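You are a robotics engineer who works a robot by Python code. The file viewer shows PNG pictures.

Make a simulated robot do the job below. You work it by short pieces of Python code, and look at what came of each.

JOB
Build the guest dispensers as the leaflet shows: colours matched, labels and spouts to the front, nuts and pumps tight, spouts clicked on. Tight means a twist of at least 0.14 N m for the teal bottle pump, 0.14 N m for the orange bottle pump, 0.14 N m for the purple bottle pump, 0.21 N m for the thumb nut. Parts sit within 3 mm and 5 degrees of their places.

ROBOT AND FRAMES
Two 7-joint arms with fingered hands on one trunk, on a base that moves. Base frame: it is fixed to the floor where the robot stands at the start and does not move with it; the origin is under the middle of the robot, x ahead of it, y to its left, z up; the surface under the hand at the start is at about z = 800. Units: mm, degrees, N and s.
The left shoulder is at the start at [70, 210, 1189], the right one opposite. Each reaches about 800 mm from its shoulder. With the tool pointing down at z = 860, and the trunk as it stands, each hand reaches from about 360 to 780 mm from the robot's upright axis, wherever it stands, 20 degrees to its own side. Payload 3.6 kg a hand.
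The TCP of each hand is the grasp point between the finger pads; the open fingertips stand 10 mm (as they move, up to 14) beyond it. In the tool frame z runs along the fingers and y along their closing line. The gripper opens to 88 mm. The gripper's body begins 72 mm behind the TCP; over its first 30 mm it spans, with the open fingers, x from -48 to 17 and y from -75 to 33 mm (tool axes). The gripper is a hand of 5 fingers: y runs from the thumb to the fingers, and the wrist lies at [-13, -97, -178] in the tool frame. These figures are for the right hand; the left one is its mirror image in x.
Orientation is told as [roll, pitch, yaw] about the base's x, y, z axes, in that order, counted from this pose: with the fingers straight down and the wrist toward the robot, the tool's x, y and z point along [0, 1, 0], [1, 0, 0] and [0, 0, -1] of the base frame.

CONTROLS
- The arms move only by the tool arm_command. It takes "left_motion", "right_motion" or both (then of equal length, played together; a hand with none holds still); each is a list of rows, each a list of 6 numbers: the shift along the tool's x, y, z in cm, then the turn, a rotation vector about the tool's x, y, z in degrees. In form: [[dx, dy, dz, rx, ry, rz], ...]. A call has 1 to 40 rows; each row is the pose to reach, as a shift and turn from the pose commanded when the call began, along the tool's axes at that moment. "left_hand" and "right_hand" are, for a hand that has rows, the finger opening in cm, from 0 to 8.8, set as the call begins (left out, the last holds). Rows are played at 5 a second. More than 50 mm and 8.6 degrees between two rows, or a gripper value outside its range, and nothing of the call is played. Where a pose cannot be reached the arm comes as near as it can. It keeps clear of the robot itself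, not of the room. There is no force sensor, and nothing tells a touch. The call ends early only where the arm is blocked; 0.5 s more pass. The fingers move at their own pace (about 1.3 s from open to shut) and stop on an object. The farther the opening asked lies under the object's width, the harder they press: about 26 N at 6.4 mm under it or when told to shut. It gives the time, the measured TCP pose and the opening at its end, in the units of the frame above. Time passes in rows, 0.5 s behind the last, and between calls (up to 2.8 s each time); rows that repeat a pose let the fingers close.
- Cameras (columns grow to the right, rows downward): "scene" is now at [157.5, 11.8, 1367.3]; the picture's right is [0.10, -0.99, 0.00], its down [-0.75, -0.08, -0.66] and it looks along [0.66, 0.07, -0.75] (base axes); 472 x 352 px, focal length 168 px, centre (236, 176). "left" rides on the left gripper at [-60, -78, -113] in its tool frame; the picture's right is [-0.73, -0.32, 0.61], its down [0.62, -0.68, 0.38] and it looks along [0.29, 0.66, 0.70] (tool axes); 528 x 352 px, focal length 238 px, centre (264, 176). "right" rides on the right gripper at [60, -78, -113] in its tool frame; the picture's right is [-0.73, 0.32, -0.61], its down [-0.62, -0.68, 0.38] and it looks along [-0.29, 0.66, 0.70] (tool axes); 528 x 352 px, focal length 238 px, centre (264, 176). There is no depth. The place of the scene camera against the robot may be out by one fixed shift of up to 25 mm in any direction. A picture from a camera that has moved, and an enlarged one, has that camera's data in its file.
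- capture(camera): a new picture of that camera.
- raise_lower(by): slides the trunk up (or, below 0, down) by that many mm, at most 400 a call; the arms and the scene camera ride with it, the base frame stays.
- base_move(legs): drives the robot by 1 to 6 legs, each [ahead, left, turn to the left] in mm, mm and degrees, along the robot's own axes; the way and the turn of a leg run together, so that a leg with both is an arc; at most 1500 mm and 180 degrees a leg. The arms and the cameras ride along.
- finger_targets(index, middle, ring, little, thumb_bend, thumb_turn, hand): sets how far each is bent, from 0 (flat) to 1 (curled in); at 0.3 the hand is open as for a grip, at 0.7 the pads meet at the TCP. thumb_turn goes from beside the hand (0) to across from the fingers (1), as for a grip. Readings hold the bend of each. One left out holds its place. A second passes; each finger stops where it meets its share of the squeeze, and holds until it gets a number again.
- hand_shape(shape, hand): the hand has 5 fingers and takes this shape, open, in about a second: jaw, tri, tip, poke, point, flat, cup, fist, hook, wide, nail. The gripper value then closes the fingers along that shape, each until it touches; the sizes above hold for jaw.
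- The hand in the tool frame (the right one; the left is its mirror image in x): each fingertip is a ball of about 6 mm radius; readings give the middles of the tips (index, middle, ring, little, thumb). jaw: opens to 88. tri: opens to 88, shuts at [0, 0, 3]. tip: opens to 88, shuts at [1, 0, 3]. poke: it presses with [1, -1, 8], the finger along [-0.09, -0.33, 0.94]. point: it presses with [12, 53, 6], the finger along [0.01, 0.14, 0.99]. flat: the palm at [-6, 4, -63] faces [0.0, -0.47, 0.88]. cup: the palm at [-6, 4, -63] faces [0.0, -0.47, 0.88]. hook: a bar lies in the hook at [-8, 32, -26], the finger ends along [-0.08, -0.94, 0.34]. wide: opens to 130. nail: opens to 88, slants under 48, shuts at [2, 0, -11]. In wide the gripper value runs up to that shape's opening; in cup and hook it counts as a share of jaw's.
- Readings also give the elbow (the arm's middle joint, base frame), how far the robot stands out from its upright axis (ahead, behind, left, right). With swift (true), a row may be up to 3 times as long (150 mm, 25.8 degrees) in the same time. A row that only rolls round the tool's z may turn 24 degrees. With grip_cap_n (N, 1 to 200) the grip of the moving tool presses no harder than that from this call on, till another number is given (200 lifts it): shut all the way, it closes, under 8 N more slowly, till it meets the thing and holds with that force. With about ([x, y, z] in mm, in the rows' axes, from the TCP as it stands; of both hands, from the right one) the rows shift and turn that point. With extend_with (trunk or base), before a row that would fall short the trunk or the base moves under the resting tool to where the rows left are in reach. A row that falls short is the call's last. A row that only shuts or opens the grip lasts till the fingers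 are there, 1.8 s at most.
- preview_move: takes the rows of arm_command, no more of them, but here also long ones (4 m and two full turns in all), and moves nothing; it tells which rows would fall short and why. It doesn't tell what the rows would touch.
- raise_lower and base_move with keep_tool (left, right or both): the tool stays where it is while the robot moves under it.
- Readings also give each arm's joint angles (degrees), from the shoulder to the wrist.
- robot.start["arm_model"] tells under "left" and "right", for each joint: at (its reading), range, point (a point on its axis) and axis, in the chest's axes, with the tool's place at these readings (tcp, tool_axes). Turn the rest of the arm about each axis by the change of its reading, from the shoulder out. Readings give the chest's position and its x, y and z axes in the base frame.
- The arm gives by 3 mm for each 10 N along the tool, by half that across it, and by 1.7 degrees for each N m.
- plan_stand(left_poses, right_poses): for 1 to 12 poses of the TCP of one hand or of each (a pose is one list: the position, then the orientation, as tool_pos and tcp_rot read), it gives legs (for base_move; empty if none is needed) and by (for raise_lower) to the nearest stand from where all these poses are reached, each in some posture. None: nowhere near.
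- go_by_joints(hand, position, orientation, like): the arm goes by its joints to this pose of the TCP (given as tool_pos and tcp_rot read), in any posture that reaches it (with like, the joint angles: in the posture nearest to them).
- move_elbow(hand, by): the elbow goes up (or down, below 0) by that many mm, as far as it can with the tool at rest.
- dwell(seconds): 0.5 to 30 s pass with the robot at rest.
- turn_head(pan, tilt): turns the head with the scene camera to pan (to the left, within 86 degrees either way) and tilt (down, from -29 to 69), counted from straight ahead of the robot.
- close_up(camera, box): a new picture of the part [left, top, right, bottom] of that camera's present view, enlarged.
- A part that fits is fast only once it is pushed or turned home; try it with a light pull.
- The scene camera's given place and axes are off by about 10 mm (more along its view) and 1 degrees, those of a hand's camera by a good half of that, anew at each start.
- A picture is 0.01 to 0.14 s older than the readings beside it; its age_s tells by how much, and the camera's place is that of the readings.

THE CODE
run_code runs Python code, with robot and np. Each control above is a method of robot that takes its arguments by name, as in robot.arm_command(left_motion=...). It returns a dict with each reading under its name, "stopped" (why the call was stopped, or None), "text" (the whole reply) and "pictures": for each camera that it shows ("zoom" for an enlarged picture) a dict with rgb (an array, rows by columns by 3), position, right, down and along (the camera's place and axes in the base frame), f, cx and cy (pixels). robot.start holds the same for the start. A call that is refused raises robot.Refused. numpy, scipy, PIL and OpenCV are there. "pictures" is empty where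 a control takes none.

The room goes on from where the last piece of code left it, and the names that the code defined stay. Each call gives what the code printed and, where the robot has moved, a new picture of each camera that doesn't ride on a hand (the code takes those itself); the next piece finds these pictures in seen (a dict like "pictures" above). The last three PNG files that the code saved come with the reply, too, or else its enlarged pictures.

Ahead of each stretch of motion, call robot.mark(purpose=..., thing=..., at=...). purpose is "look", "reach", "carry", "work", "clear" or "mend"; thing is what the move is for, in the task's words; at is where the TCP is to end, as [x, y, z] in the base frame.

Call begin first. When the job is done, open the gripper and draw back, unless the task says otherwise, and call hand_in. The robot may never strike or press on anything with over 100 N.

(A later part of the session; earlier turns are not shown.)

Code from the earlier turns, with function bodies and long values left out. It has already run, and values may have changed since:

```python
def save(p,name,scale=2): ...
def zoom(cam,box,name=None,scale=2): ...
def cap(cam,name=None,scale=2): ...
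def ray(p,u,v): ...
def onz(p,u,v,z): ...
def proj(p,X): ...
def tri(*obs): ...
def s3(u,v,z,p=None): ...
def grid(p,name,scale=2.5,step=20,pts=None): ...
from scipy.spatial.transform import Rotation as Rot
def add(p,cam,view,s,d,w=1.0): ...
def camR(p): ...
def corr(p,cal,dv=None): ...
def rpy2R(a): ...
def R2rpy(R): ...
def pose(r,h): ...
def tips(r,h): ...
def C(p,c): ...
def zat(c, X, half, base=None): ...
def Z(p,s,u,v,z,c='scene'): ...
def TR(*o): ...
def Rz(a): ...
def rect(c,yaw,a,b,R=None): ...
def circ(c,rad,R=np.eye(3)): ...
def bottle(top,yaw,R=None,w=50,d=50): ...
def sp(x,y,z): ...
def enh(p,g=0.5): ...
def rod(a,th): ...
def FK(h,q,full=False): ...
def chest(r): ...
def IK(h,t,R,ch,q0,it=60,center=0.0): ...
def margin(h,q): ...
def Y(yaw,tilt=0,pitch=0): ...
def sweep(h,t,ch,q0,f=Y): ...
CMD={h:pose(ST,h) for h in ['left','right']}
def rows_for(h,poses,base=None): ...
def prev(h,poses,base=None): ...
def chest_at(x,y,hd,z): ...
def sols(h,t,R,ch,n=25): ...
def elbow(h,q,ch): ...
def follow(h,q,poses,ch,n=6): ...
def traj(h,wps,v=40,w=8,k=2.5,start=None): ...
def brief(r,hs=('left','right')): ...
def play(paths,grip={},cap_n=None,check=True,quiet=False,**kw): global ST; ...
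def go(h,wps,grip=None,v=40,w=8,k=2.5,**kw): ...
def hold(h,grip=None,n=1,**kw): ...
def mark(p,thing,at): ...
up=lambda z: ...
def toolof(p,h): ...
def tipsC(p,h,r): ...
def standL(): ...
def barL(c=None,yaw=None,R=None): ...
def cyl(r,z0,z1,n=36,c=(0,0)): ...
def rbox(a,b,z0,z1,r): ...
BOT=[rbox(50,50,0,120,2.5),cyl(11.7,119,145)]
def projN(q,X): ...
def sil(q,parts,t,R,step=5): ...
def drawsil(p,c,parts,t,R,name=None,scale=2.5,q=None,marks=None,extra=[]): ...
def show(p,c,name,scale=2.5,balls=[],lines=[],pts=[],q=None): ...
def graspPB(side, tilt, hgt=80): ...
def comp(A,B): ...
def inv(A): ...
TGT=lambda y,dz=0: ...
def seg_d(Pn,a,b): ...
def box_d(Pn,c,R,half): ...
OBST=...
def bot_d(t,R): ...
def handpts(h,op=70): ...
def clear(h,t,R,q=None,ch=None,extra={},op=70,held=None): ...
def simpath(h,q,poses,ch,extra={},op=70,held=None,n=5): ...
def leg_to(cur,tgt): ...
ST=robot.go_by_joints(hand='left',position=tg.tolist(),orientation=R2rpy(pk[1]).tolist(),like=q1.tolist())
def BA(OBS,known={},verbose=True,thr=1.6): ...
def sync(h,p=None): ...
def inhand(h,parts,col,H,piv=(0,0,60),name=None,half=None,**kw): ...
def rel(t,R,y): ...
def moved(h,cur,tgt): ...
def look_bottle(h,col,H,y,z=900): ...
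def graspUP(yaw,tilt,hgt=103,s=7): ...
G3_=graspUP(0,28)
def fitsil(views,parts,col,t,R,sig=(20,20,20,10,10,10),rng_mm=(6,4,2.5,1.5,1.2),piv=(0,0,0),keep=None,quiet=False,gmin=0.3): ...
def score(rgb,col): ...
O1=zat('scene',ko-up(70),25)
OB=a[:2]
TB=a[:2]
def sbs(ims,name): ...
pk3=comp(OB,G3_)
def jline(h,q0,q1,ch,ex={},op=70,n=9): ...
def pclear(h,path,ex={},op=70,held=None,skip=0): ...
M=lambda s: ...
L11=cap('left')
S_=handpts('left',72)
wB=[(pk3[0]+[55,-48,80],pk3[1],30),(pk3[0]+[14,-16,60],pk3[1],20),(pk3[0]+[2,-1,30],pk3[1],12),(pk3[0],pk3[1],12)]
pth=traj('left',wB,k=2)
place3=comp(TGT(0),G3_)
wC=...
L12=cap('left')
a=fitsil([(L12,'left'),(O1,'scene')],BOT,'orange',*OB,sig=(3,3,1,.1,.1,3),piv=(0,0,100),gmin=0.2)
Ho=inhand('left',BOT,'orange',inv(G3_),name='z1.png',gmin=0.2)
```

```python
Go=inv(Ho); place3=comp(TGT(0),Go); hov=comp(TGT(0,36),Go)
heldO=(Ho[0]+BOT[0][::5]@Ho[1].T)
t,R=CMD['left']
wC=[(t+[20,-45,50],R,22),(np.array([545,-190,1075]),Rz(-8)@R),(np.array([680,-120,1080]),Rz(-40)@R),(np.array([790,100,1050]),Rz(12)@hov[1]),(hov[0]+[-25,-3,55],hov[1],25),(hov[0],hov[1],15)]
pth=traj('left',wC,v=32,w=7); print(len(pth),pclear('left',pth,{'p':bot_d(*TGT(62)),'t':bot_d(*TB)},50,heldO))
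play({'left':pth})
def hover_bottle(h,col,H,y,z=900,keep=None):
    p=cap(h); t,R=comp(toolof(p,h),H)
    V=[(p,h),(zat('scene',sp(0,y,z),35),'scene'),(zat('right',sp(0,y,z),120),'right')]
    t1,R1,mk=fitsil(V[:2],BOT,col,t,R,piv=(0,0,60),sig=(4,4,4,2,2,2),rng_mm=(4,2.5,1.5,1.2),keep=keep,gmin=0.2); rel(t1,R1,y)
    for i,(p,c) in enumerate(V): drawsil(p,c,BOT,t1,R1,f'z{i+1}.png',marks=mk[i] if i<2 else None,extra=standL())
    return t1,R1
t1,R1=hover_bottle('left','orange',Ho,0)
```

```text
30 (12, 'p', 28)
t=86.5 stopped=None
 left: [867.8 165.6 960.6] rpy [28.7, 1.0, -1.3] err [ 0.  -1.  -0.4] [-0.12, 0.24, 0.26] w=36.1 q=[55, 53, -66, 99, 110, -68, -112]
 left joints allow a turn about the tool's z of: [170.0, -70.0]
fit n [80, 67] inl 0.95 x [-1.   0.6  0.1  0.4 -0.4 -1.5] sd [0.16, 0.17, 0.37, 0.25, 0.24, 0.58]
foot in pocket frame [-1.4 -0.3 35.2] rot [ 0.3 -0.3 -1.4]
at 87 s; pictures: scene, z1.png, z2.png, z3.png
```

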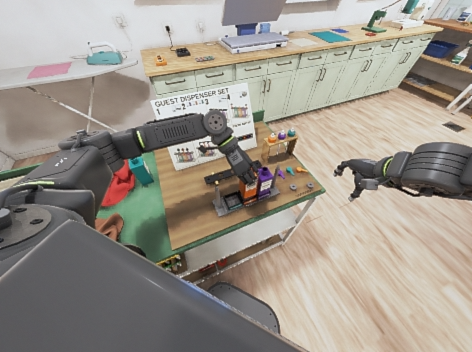

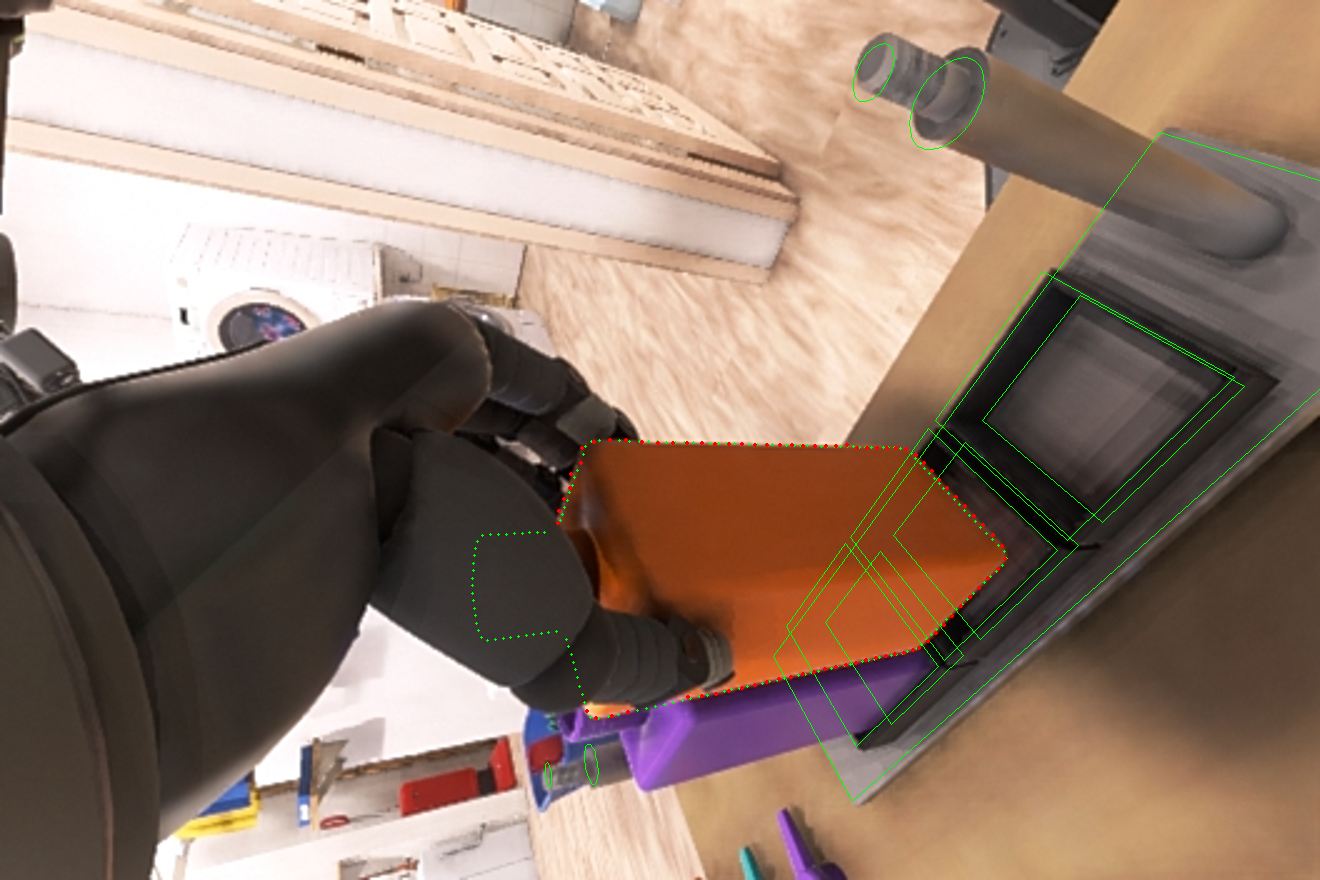

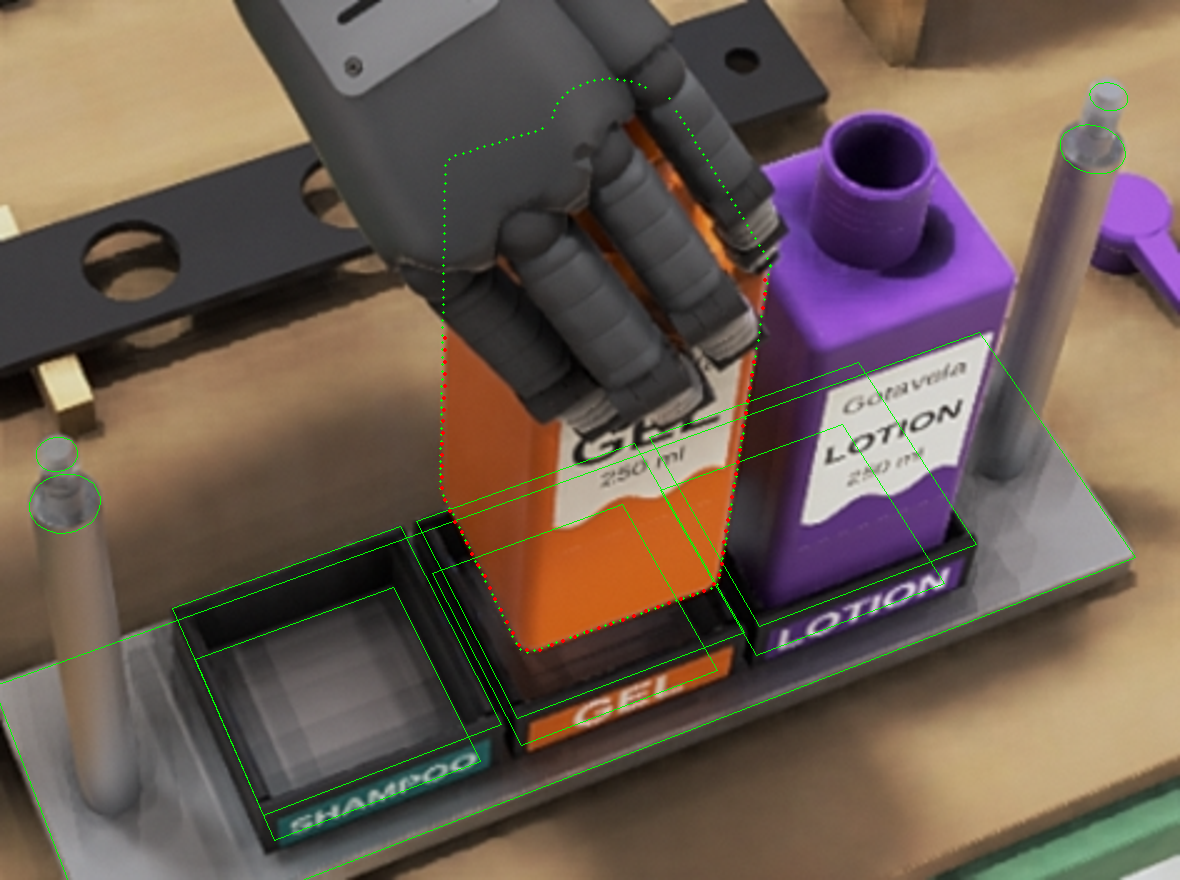

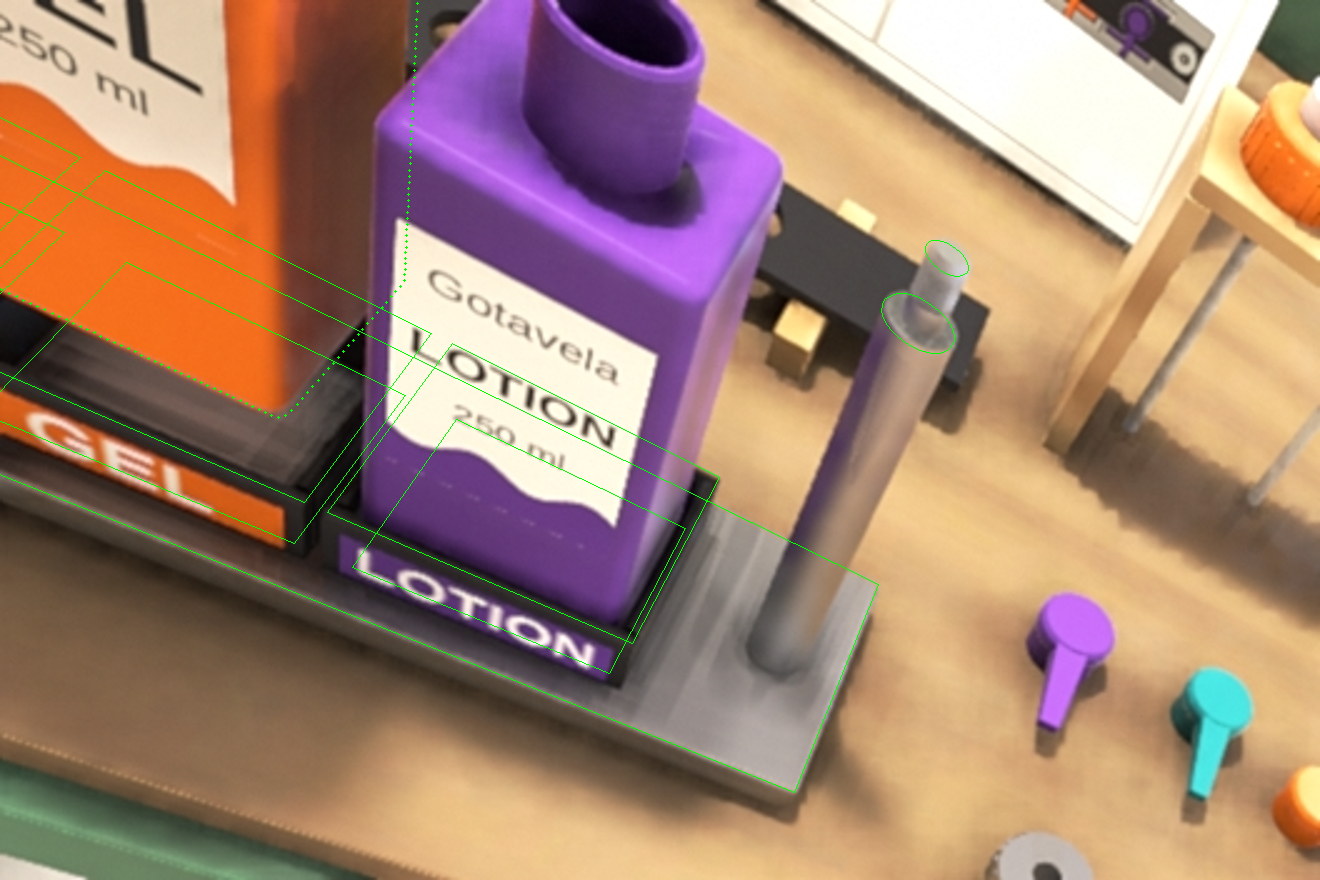

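```python
a=moved('left',(t1,R1),TGT(0,27)); b=moved('left',(t1,R1),TGT(0,0.0))
go('left',[(a[0],a[1],6),(b[0],b[1],7)],k=1.5)
t1,R1=hover_bottle('left','orange',Ho,0,keep=lambda X:X[2]>30)
```

```text
t=88.3 stopped=None
 left: [869.3 167.1 925.4] rpy [28.8, 0.9, -0.3] err [-0.5 -0.5 -0.4] [0.29, -0.12, -0.12] w=36.1 q=[53, 52, -68, 97, 109, -64, -114]
 left joints allow a turn about the tool's z of: [170.0, -70.0]
fit n [46, 19] inl 0.96 x [-2.5 -0.6  1.2  0.3 -0.  -2.7] sd [0.28, 0.24, 0.57, 0.48, 0.51, 1.07]
foot in pocket frame [-0.2  0.7  2.2] rot [ 0.3  0.1 -1.5]
at 88 s; pictures: scene, z1.png, z2.png, z3.png
```

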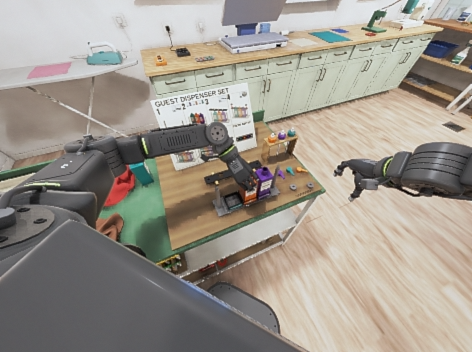

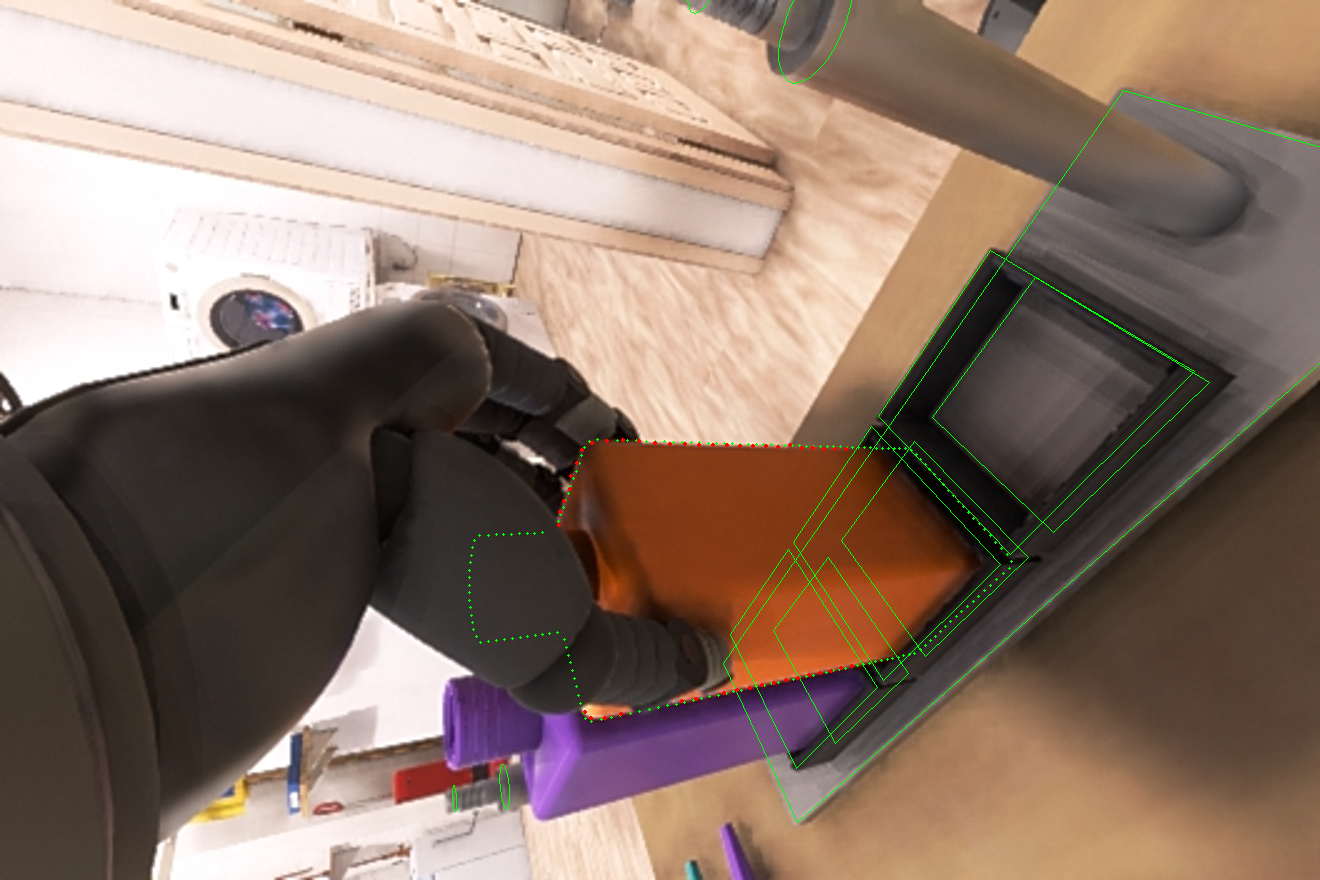

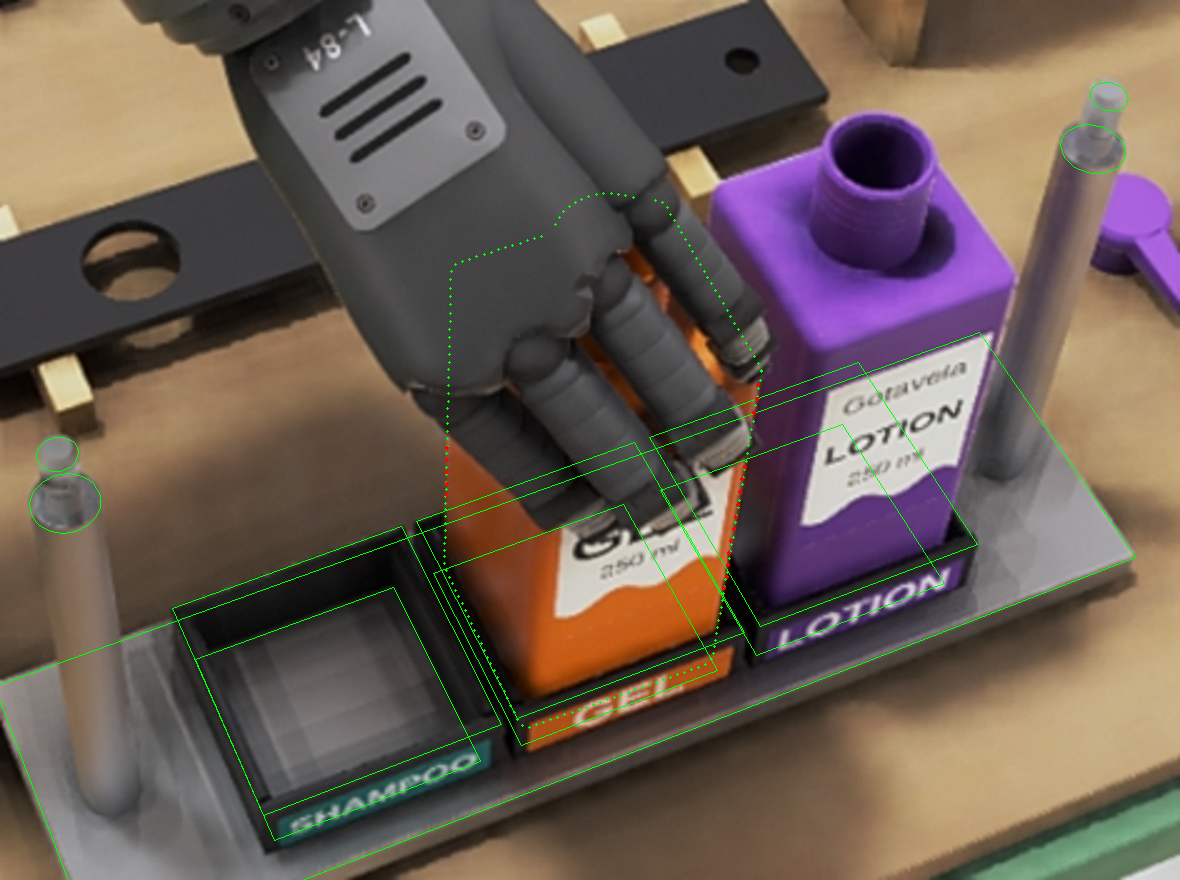

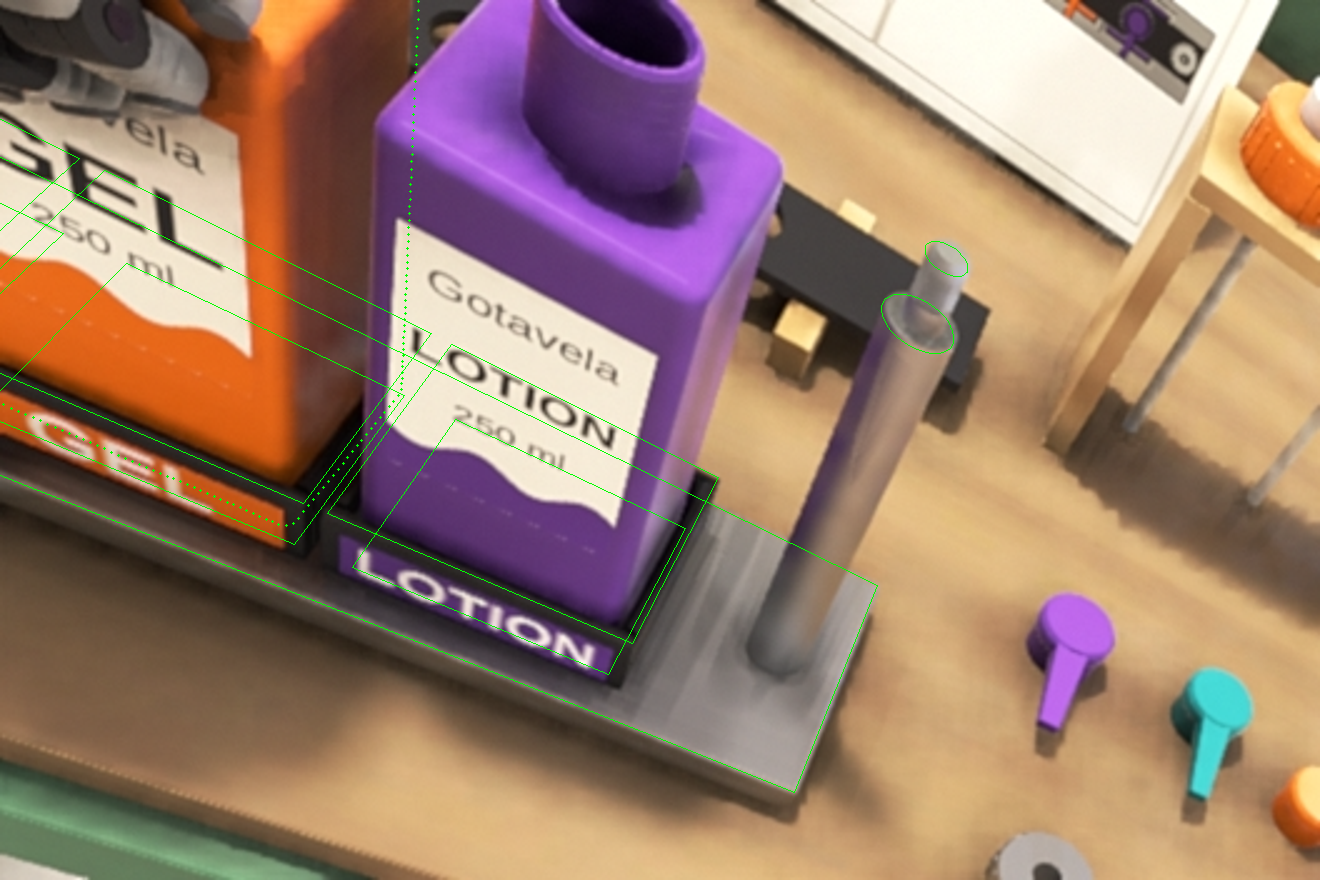

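```python
G2_=graspUP(0,22,105,7); pk2=comp(TB,G2_); sync('left'); t,R=CMD['left']
ex={'p':bot_d(*TGT(62)),'o':bot_d(*TGT(0)),'t':bot_d(*TB)}
print('place clearance',clear('left',*comp(TGT(-62),G2_),extra={'o':bot_d(*TGT(0))},op=66))
w=[(t+[0,-6,45],R,18),(t+[-15,-20,85],R,25),(np.array([740,-40,1030]),Rz(-55)@pk2[1]),(pk2[0]+[15,10,80],pk2[1]),(pk2[0]+[2,0,35],pk2[1],18),(pk2[0],pk2[1],12)]
pth=traj('left',w,v=40,w=8,k=2.2); print(len(pth),pclear('left',pth,ex,70))
mark('clear','orange bottle',t+[-15,-20,85])
play({'left':[CMD['left']]*2+pth[:5]},{'left':70},quiet=True)
mark('reach','teal bottle',pk2[0])
play({'left':pth[5:]})
L13=cap('left');a=fitsil([(L13,'left')],BOT,'teal',*TB,sig=(3,3,1,.1,.1,3),piv=(0,0,100),gmin=0.2);drawsil(L13,'left',BOT,a[0],a[1],'z1.png',marks=a[2][0])
print(comp(inv(toolof(L13,'left')),a[:2])[0],inv(G2_)[0])
```

```text
place clearance (19, 'o')
25 (6, 'o', 0)
t=95.7 stopped=None
 left: [ 618.8 -204.8  908.7] rpy [22.0, 0.3, 97.7] err [ 1.4 -2.9  4.3] [-0.29, -0.09, 0.15] w=71.0 q=[54, 100, -94, 91, 151, -17, -103]
 left joints allow a turn about the tool's z of: [160.0, -60.0]
fit n [56] inl 0.95 x [-2.3  0.4  0.5  0.  -0.  -1.2] sd [0.5, 0.45, 0.67, 0.1, 0.1, 1.22]
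[-32.7   2.3 103.8] [-32.8   0.  100. ]
at 96 s; pictures: scene, z1.png
```

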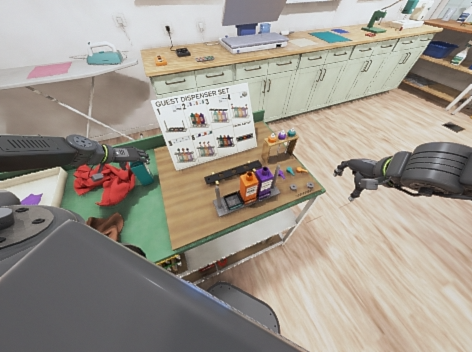

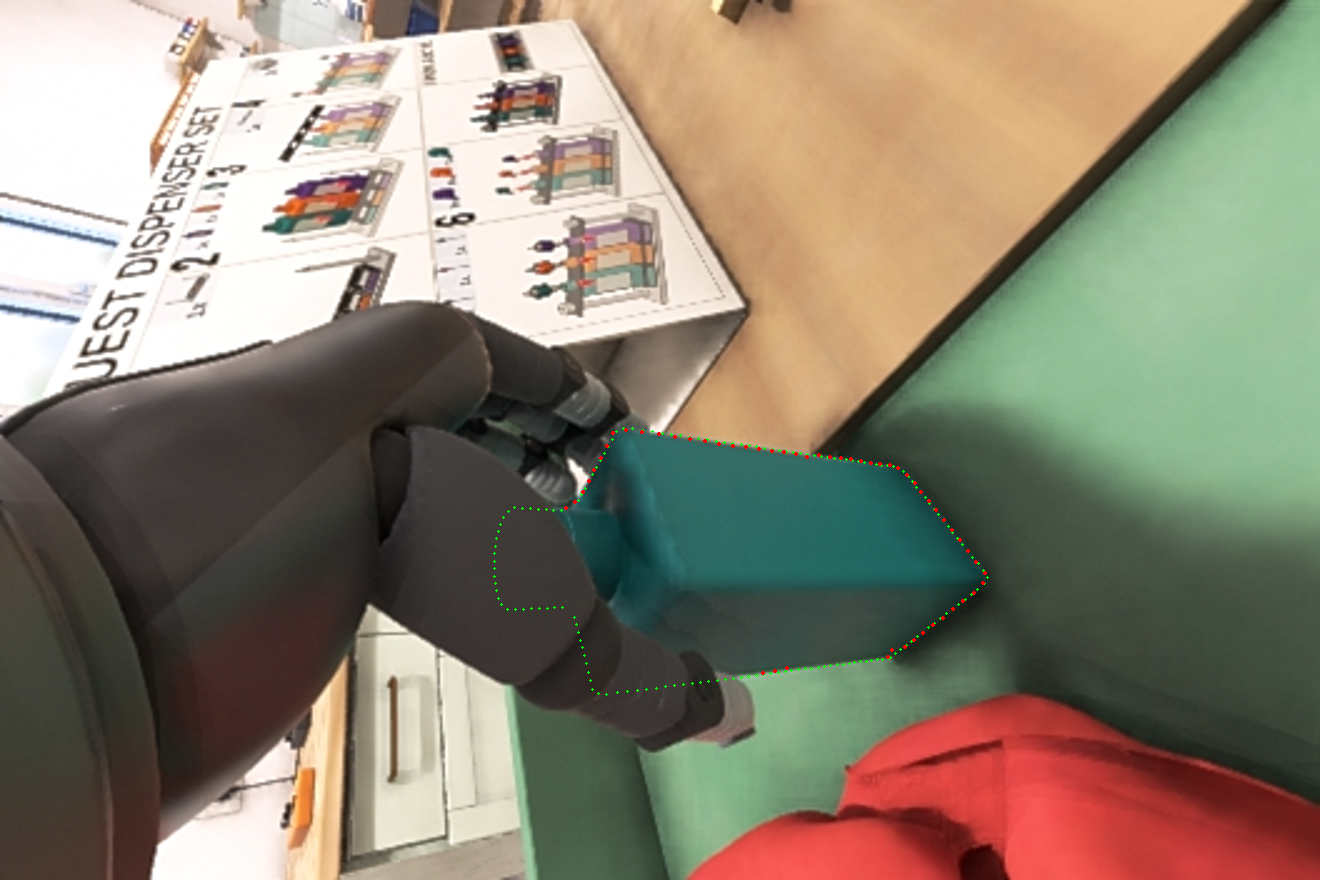

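```python
sync('left',L13)
play({'left':[pk2]*7},{'left':0},quiet=True); print(ST['left_fingertips'])
mark('carry','teal bottle',comp(TGT(-62),G2_)[0])
go('left',[(pk2[0]+[2,0,20],pk2[1])],v=10,k=1.5); print(ST['left_fingertips'])
Ht=inhand('left',BOT,'teal',inv(G2_),name='z1.png',gmin=0.2)
```

```text
[[-5.4, 26.0, 2.7], [10.5, 26.8, 2.4], [22.5, 26.8, -0.8], [36.4, 22.6, -10.1], [0.4, -30.1, 3.6]]
t=99.0 stopped=None
 left: [ 620.8 -200.3  923.8] rpy [22.2, -0.2, 97.7] err [ 1.4  1.6 -0.6] [0.18, 0.17, 0.15] w=36.5 q=[53, 102, -91, 94, 148, -18, -100]
 left joints allow a turn about the tool's z of: [90.0, -50.0]
[[-5.4, 26.0, 2.7], [9.2, 27.1, 3.2], [23.9, 27.8, -0.2], [35.7, 21.1, -10.2], [-1.6, -29.4, 2.7]]
fit n [52] inl 0.98 x [-2.1 -0.6 -0.4 -0.7 -1.7  0.6] sd [1.71, 1.51, 1.66, 1.43, 1.29, 1.45]
in hand [-8.5 -0.3 45.5] turned [ 1.1 -1.6 -0.2]
at 99 s; pictures: scene, z1.png
```

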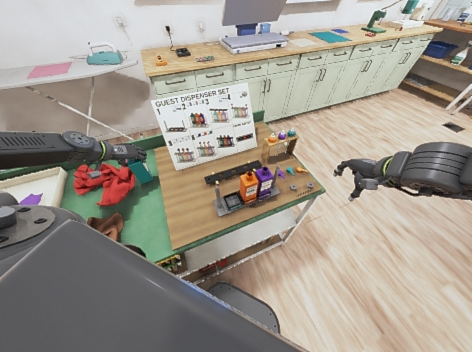

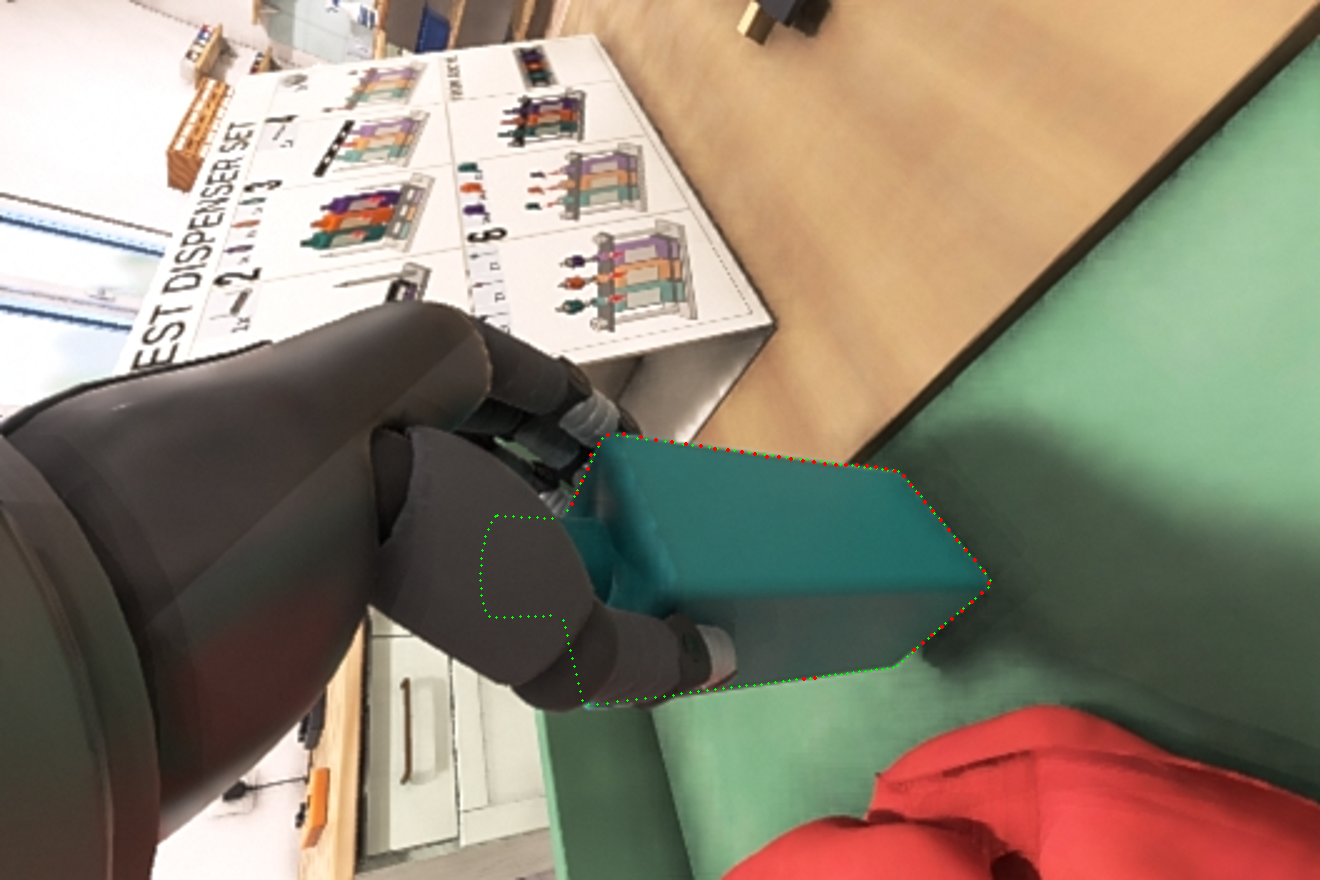

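```python
Gt=inv(Ht); hov=comp(TGT(-62,36),Gt); held=(Ht[0]+BOT[0][::5]@Ht[1].T); t,R=CMD['left']
w=[(t+[25,10,55],R,25),(np.array([720,-60,1020]),Rz(-40)@R),(np.array([785,80,1030]),Rz(8)@hov[1]),(hov[0]+[-20,0,45],hov[1],22),(hov[0],hov[1],15)]
pth=traj('left',w,v=32,w=7); print(len(pth),pclear('left',pth,{'o':bot_d(*TGT(0))},50,held,skip=2))
play({'left':pth})
t1,R1=hover_bottle('left','teal',Ht,-62)
```

```text
25 (12, 'o', 23)
t=104.4 stopped=None
 left: [869.3 102.5 962.9] rpy [23.5, -0.5, 1.4] err [ 1.5  0.4 -1.8] [-0.09, 0.43, 0.47] w=35.3 q=[56, 63, -70, 107, 114, -67, -109]
 left joints allow a turn about the tool's z of: [160.0, -70.0]
fit n [54, 41] inl 0.7 x [-3.8 -3.7  3.3  1.  -2.8 -1.1] sd [0.29, 0.27, 0.42, 0.37, 0.41, 0.82]
foot in pocket frame [ 0.8 -1.1 37.1] rot [ 0.8 -2.5 -0.8]
at 104 s; pictures: scene, z1.png, z2.png, z3.png
```

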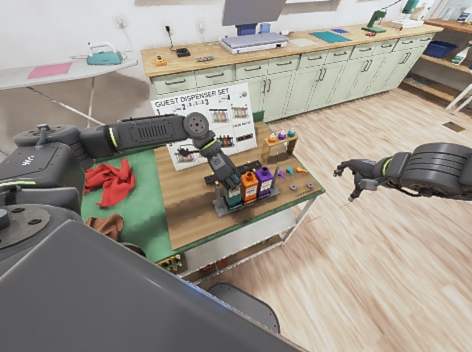

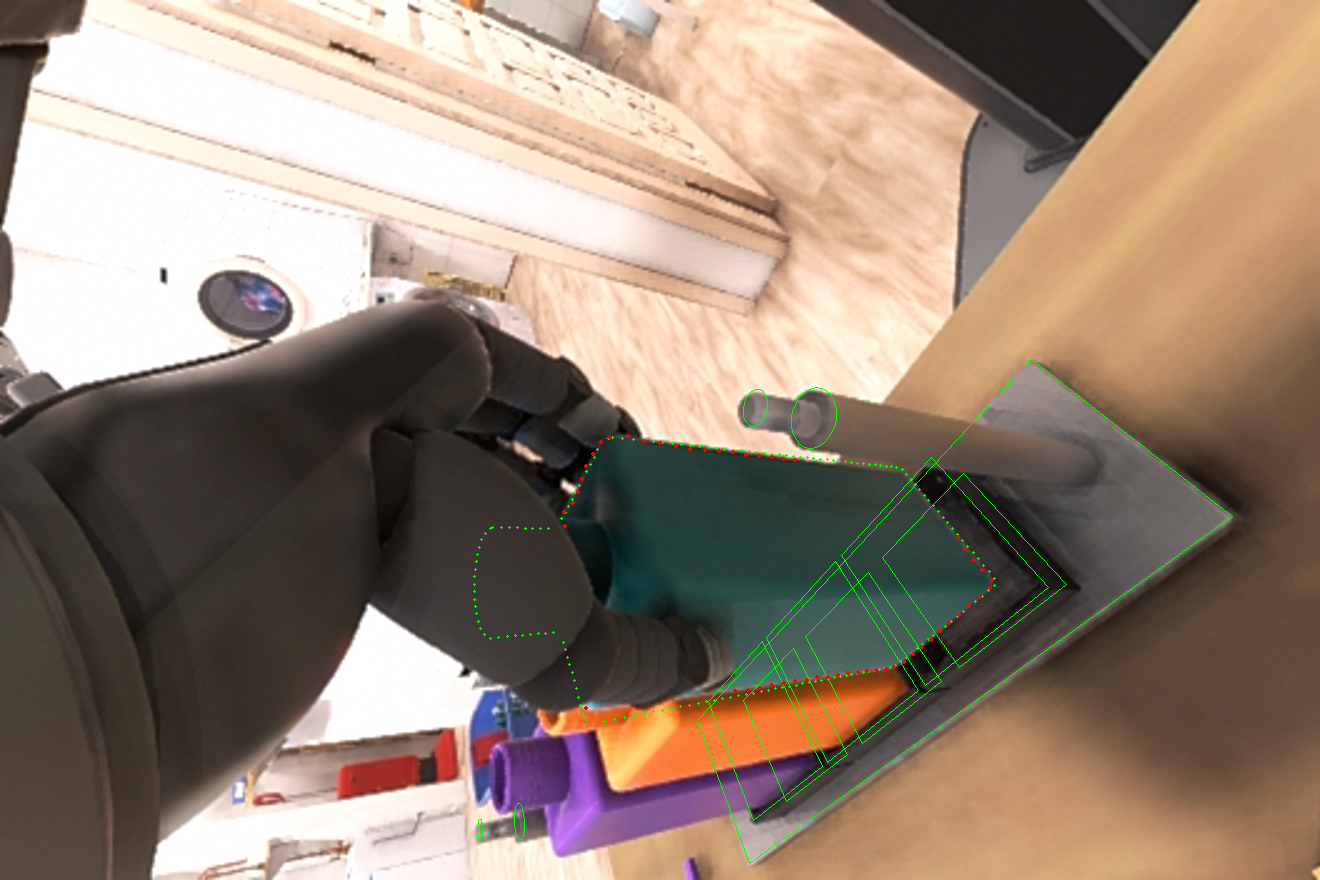

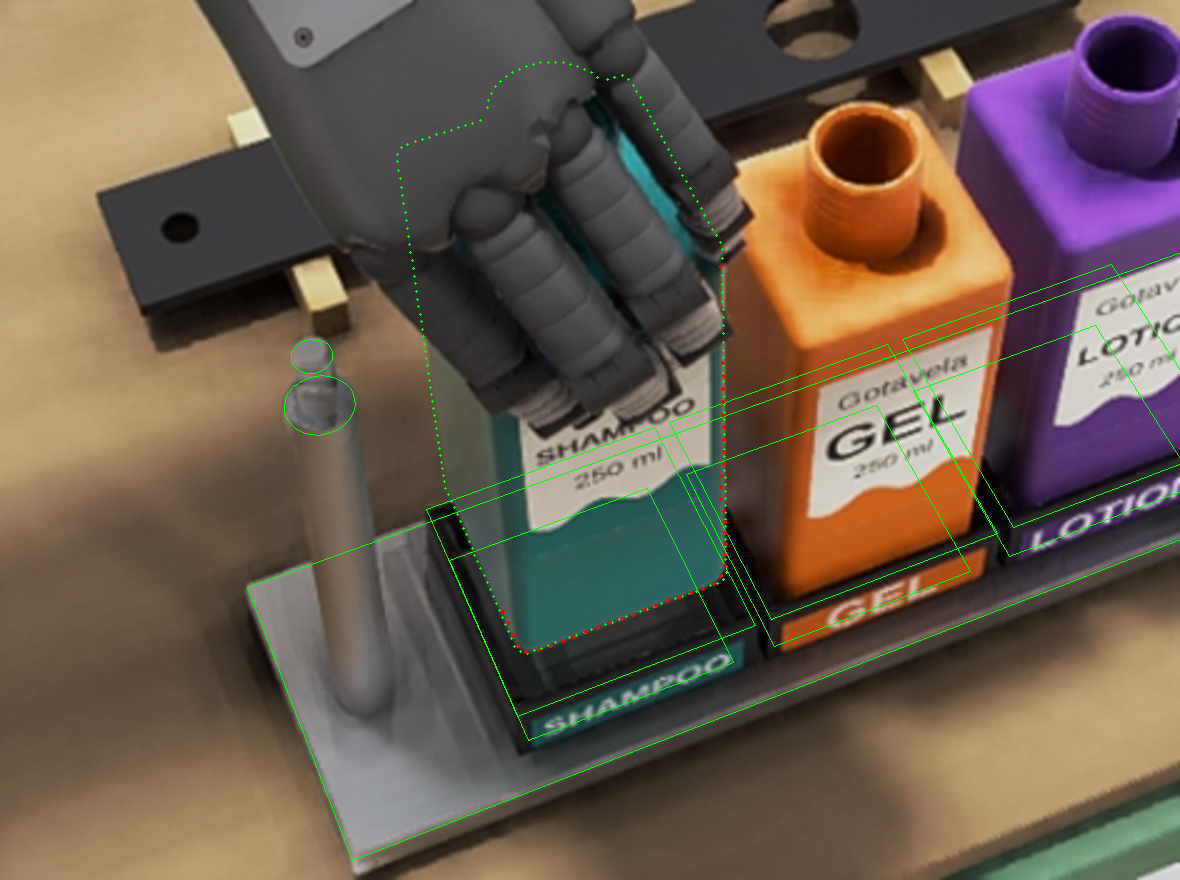

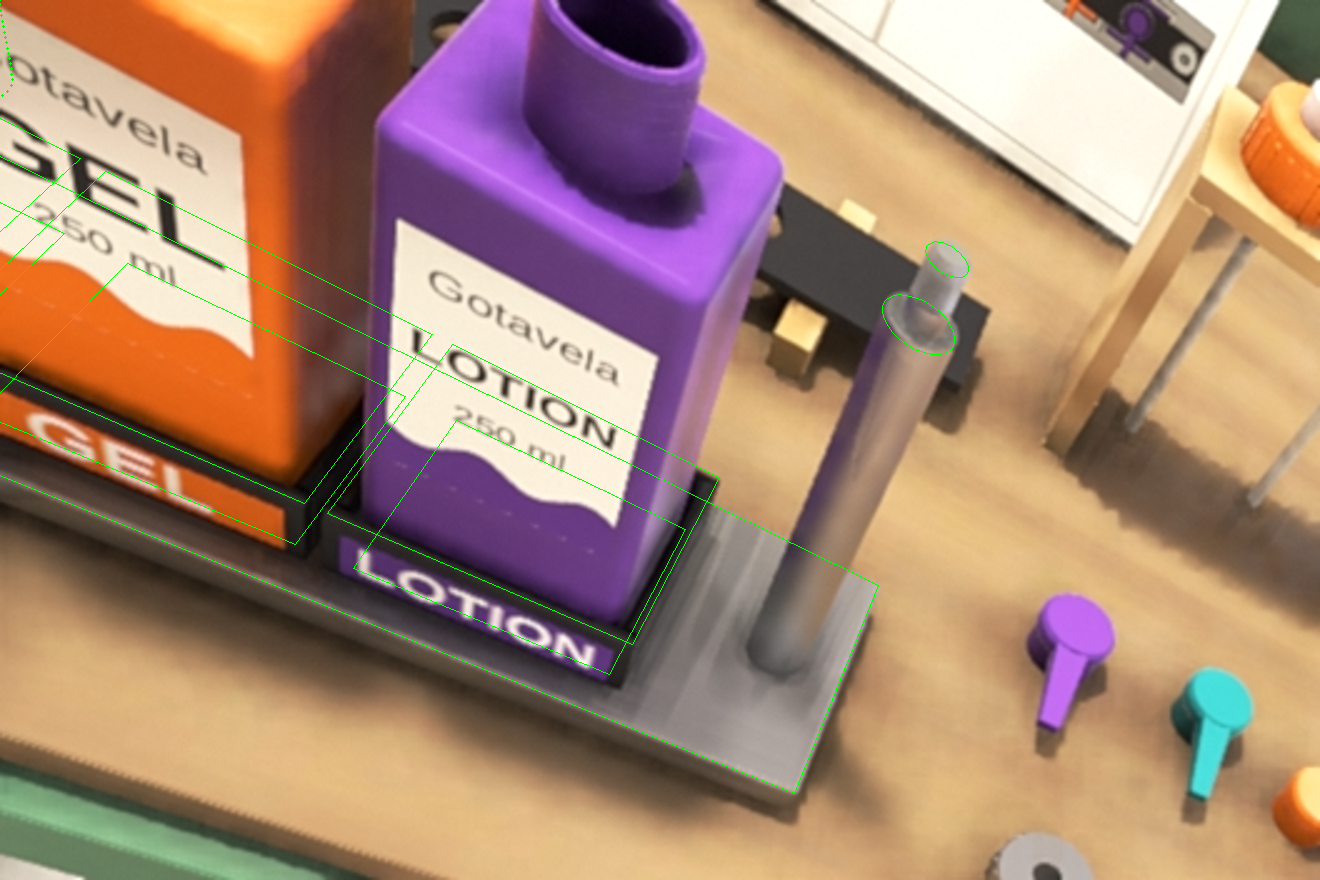

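```python
def teal2(rgb):
    x=rgb+8; s=x.mean(-1)+10; return np.clip(((x[...,1]+x[...,2])/2-x[...,0])/s/0.4+0.6,0,1.3)
p=cap('left'); t,R=comp(toolof(p,'left'),Ht); ps=zat('scene',sp(0,-62,900),35)
a=fitsil([(p,'left')],BOT,teal2,t,R,piv=(0,0,60),sig=(4,4,4,2,2,2),rng_mm=(3,2,1.5,1.2),gmin=0.15); rel(a[0],a[1],-62)
a=fitsil([(p,'left'),(ps,'scene')],BOT,teal2,a[0],a[1],piv=(0,0,60),sig=(4,4,4,1,1,2),rng_mm=(3,2,1.5,1.2),gmin=0.15); rel(a[0],a[1],-62)
drawsil(p,'left',BOT,a[0],a[1],'z1.png',marks=a[2][0]);drawsil(ps,'scene',BOT,a[0],a[1],'z2.png',marks=a[2][1])
t1,R1=a[:2]
```

```text
fit n [79] inl 0.96 x [-1.2 -1.1  1.1 -0.1 -0.3 -0.2] sd [0.48, 0.59, 0.76, 0.61, 0.44, 1.06]
foot in pocket frame [ 0.8  0.4 34.9] rot [-0.2 -0.1  0. ]
fit n [80, 80] inl 0.72 x [-1.6 -2.8  1.8  1.6 -1.  -1.3] sd [0.19, 0.18, 0.35, 0.24, 0.28, 0.48]
foot in pocket frame [ 0.3 -0.7 36.7] rot [ 1.4 -1.1 -1.2]
at 104 s; pictures: z1.png, z2.png
```

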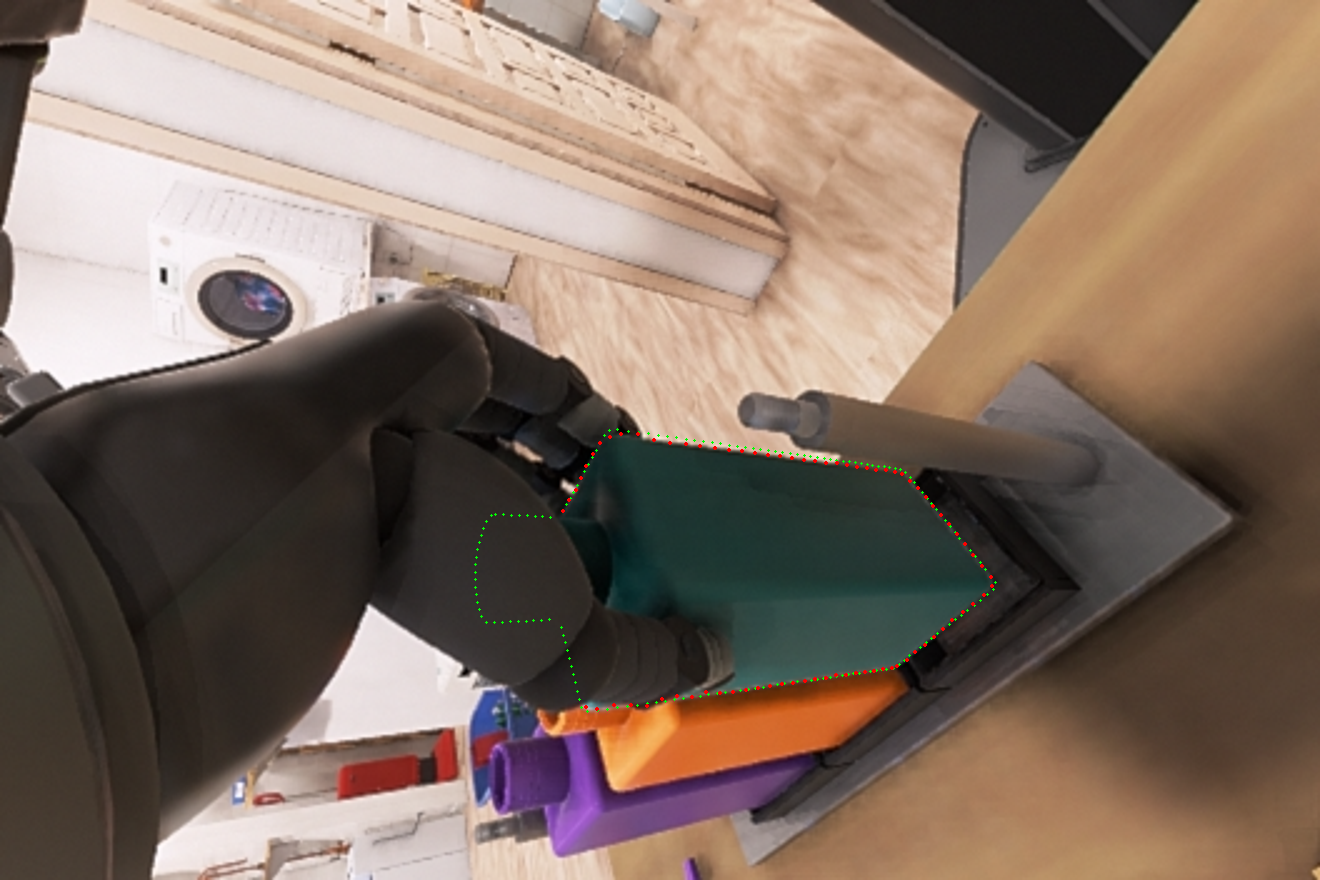

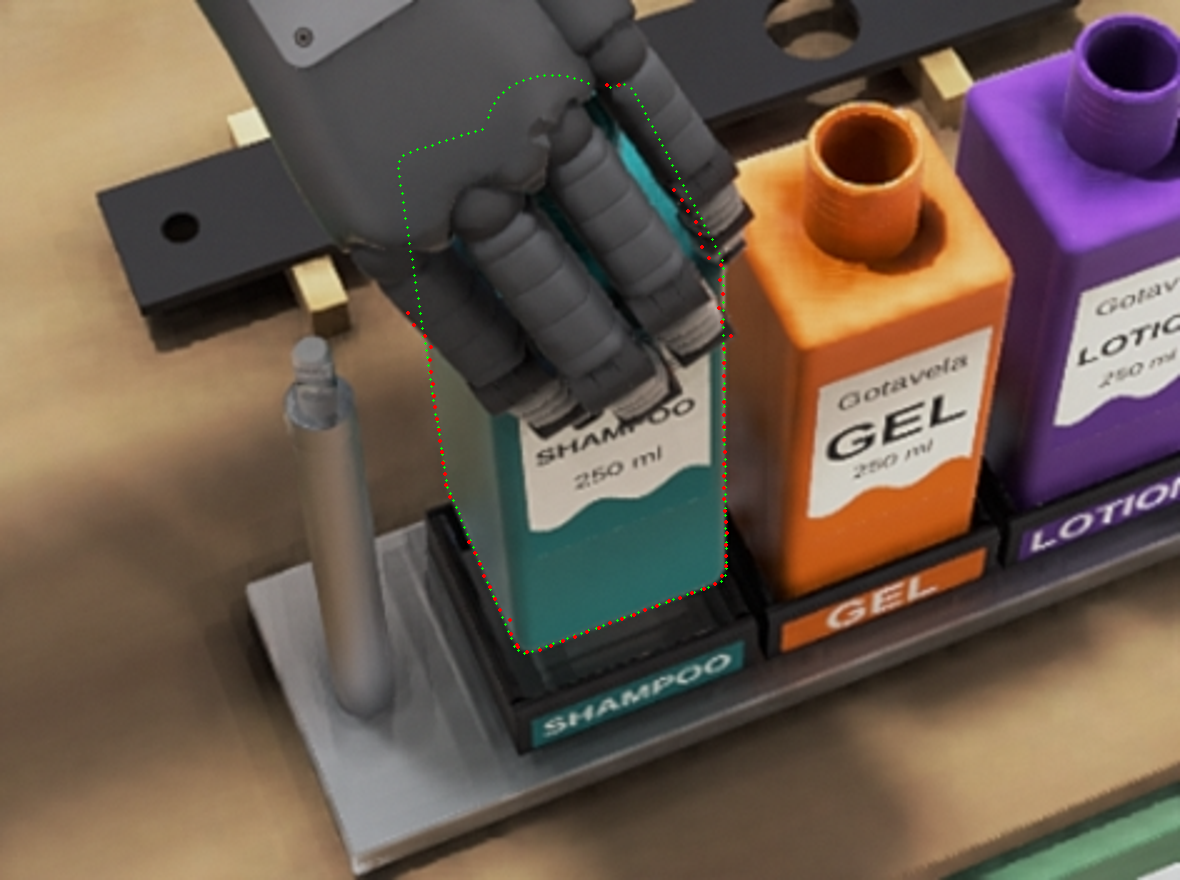

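```python
cur=comp(TGT(-62),(np.array([0.5,-0.4,35.8]),Rot.from_rotvec(np.radians([.5,-.5,-.5])).as_matrix()))
a=moved('left',cur,TGT(-62,27)); b=moved('left',cur,TGT(-62,-0.5))
go('left',[(a[0],a[1],6),(b[0],b[1],7)],k=1.5)
drawsil(zat('scene',sp(0,-62,900),35),'scene',BOT,*TGT(-62),'z1.png',extra=standL())
drawsil(cap('left'),'left',BOT,*TGT(-62),'z2.png',extra=standL())
```

```text
t=106.1 stopped=None
 left: [868.3 103.8 928.6] rpy [23.1, -0.4, 1.2] err [0.  0.3 0.2] [0.02, 0.04, -0.23] w=35.3 q=[55, 62, -74, 104, 113, -64, -112]
 left joints allow a turn about the tool's z of: [160.0, -70.0]
at 106 s; pictures: scene, z1.png, z2.png
```

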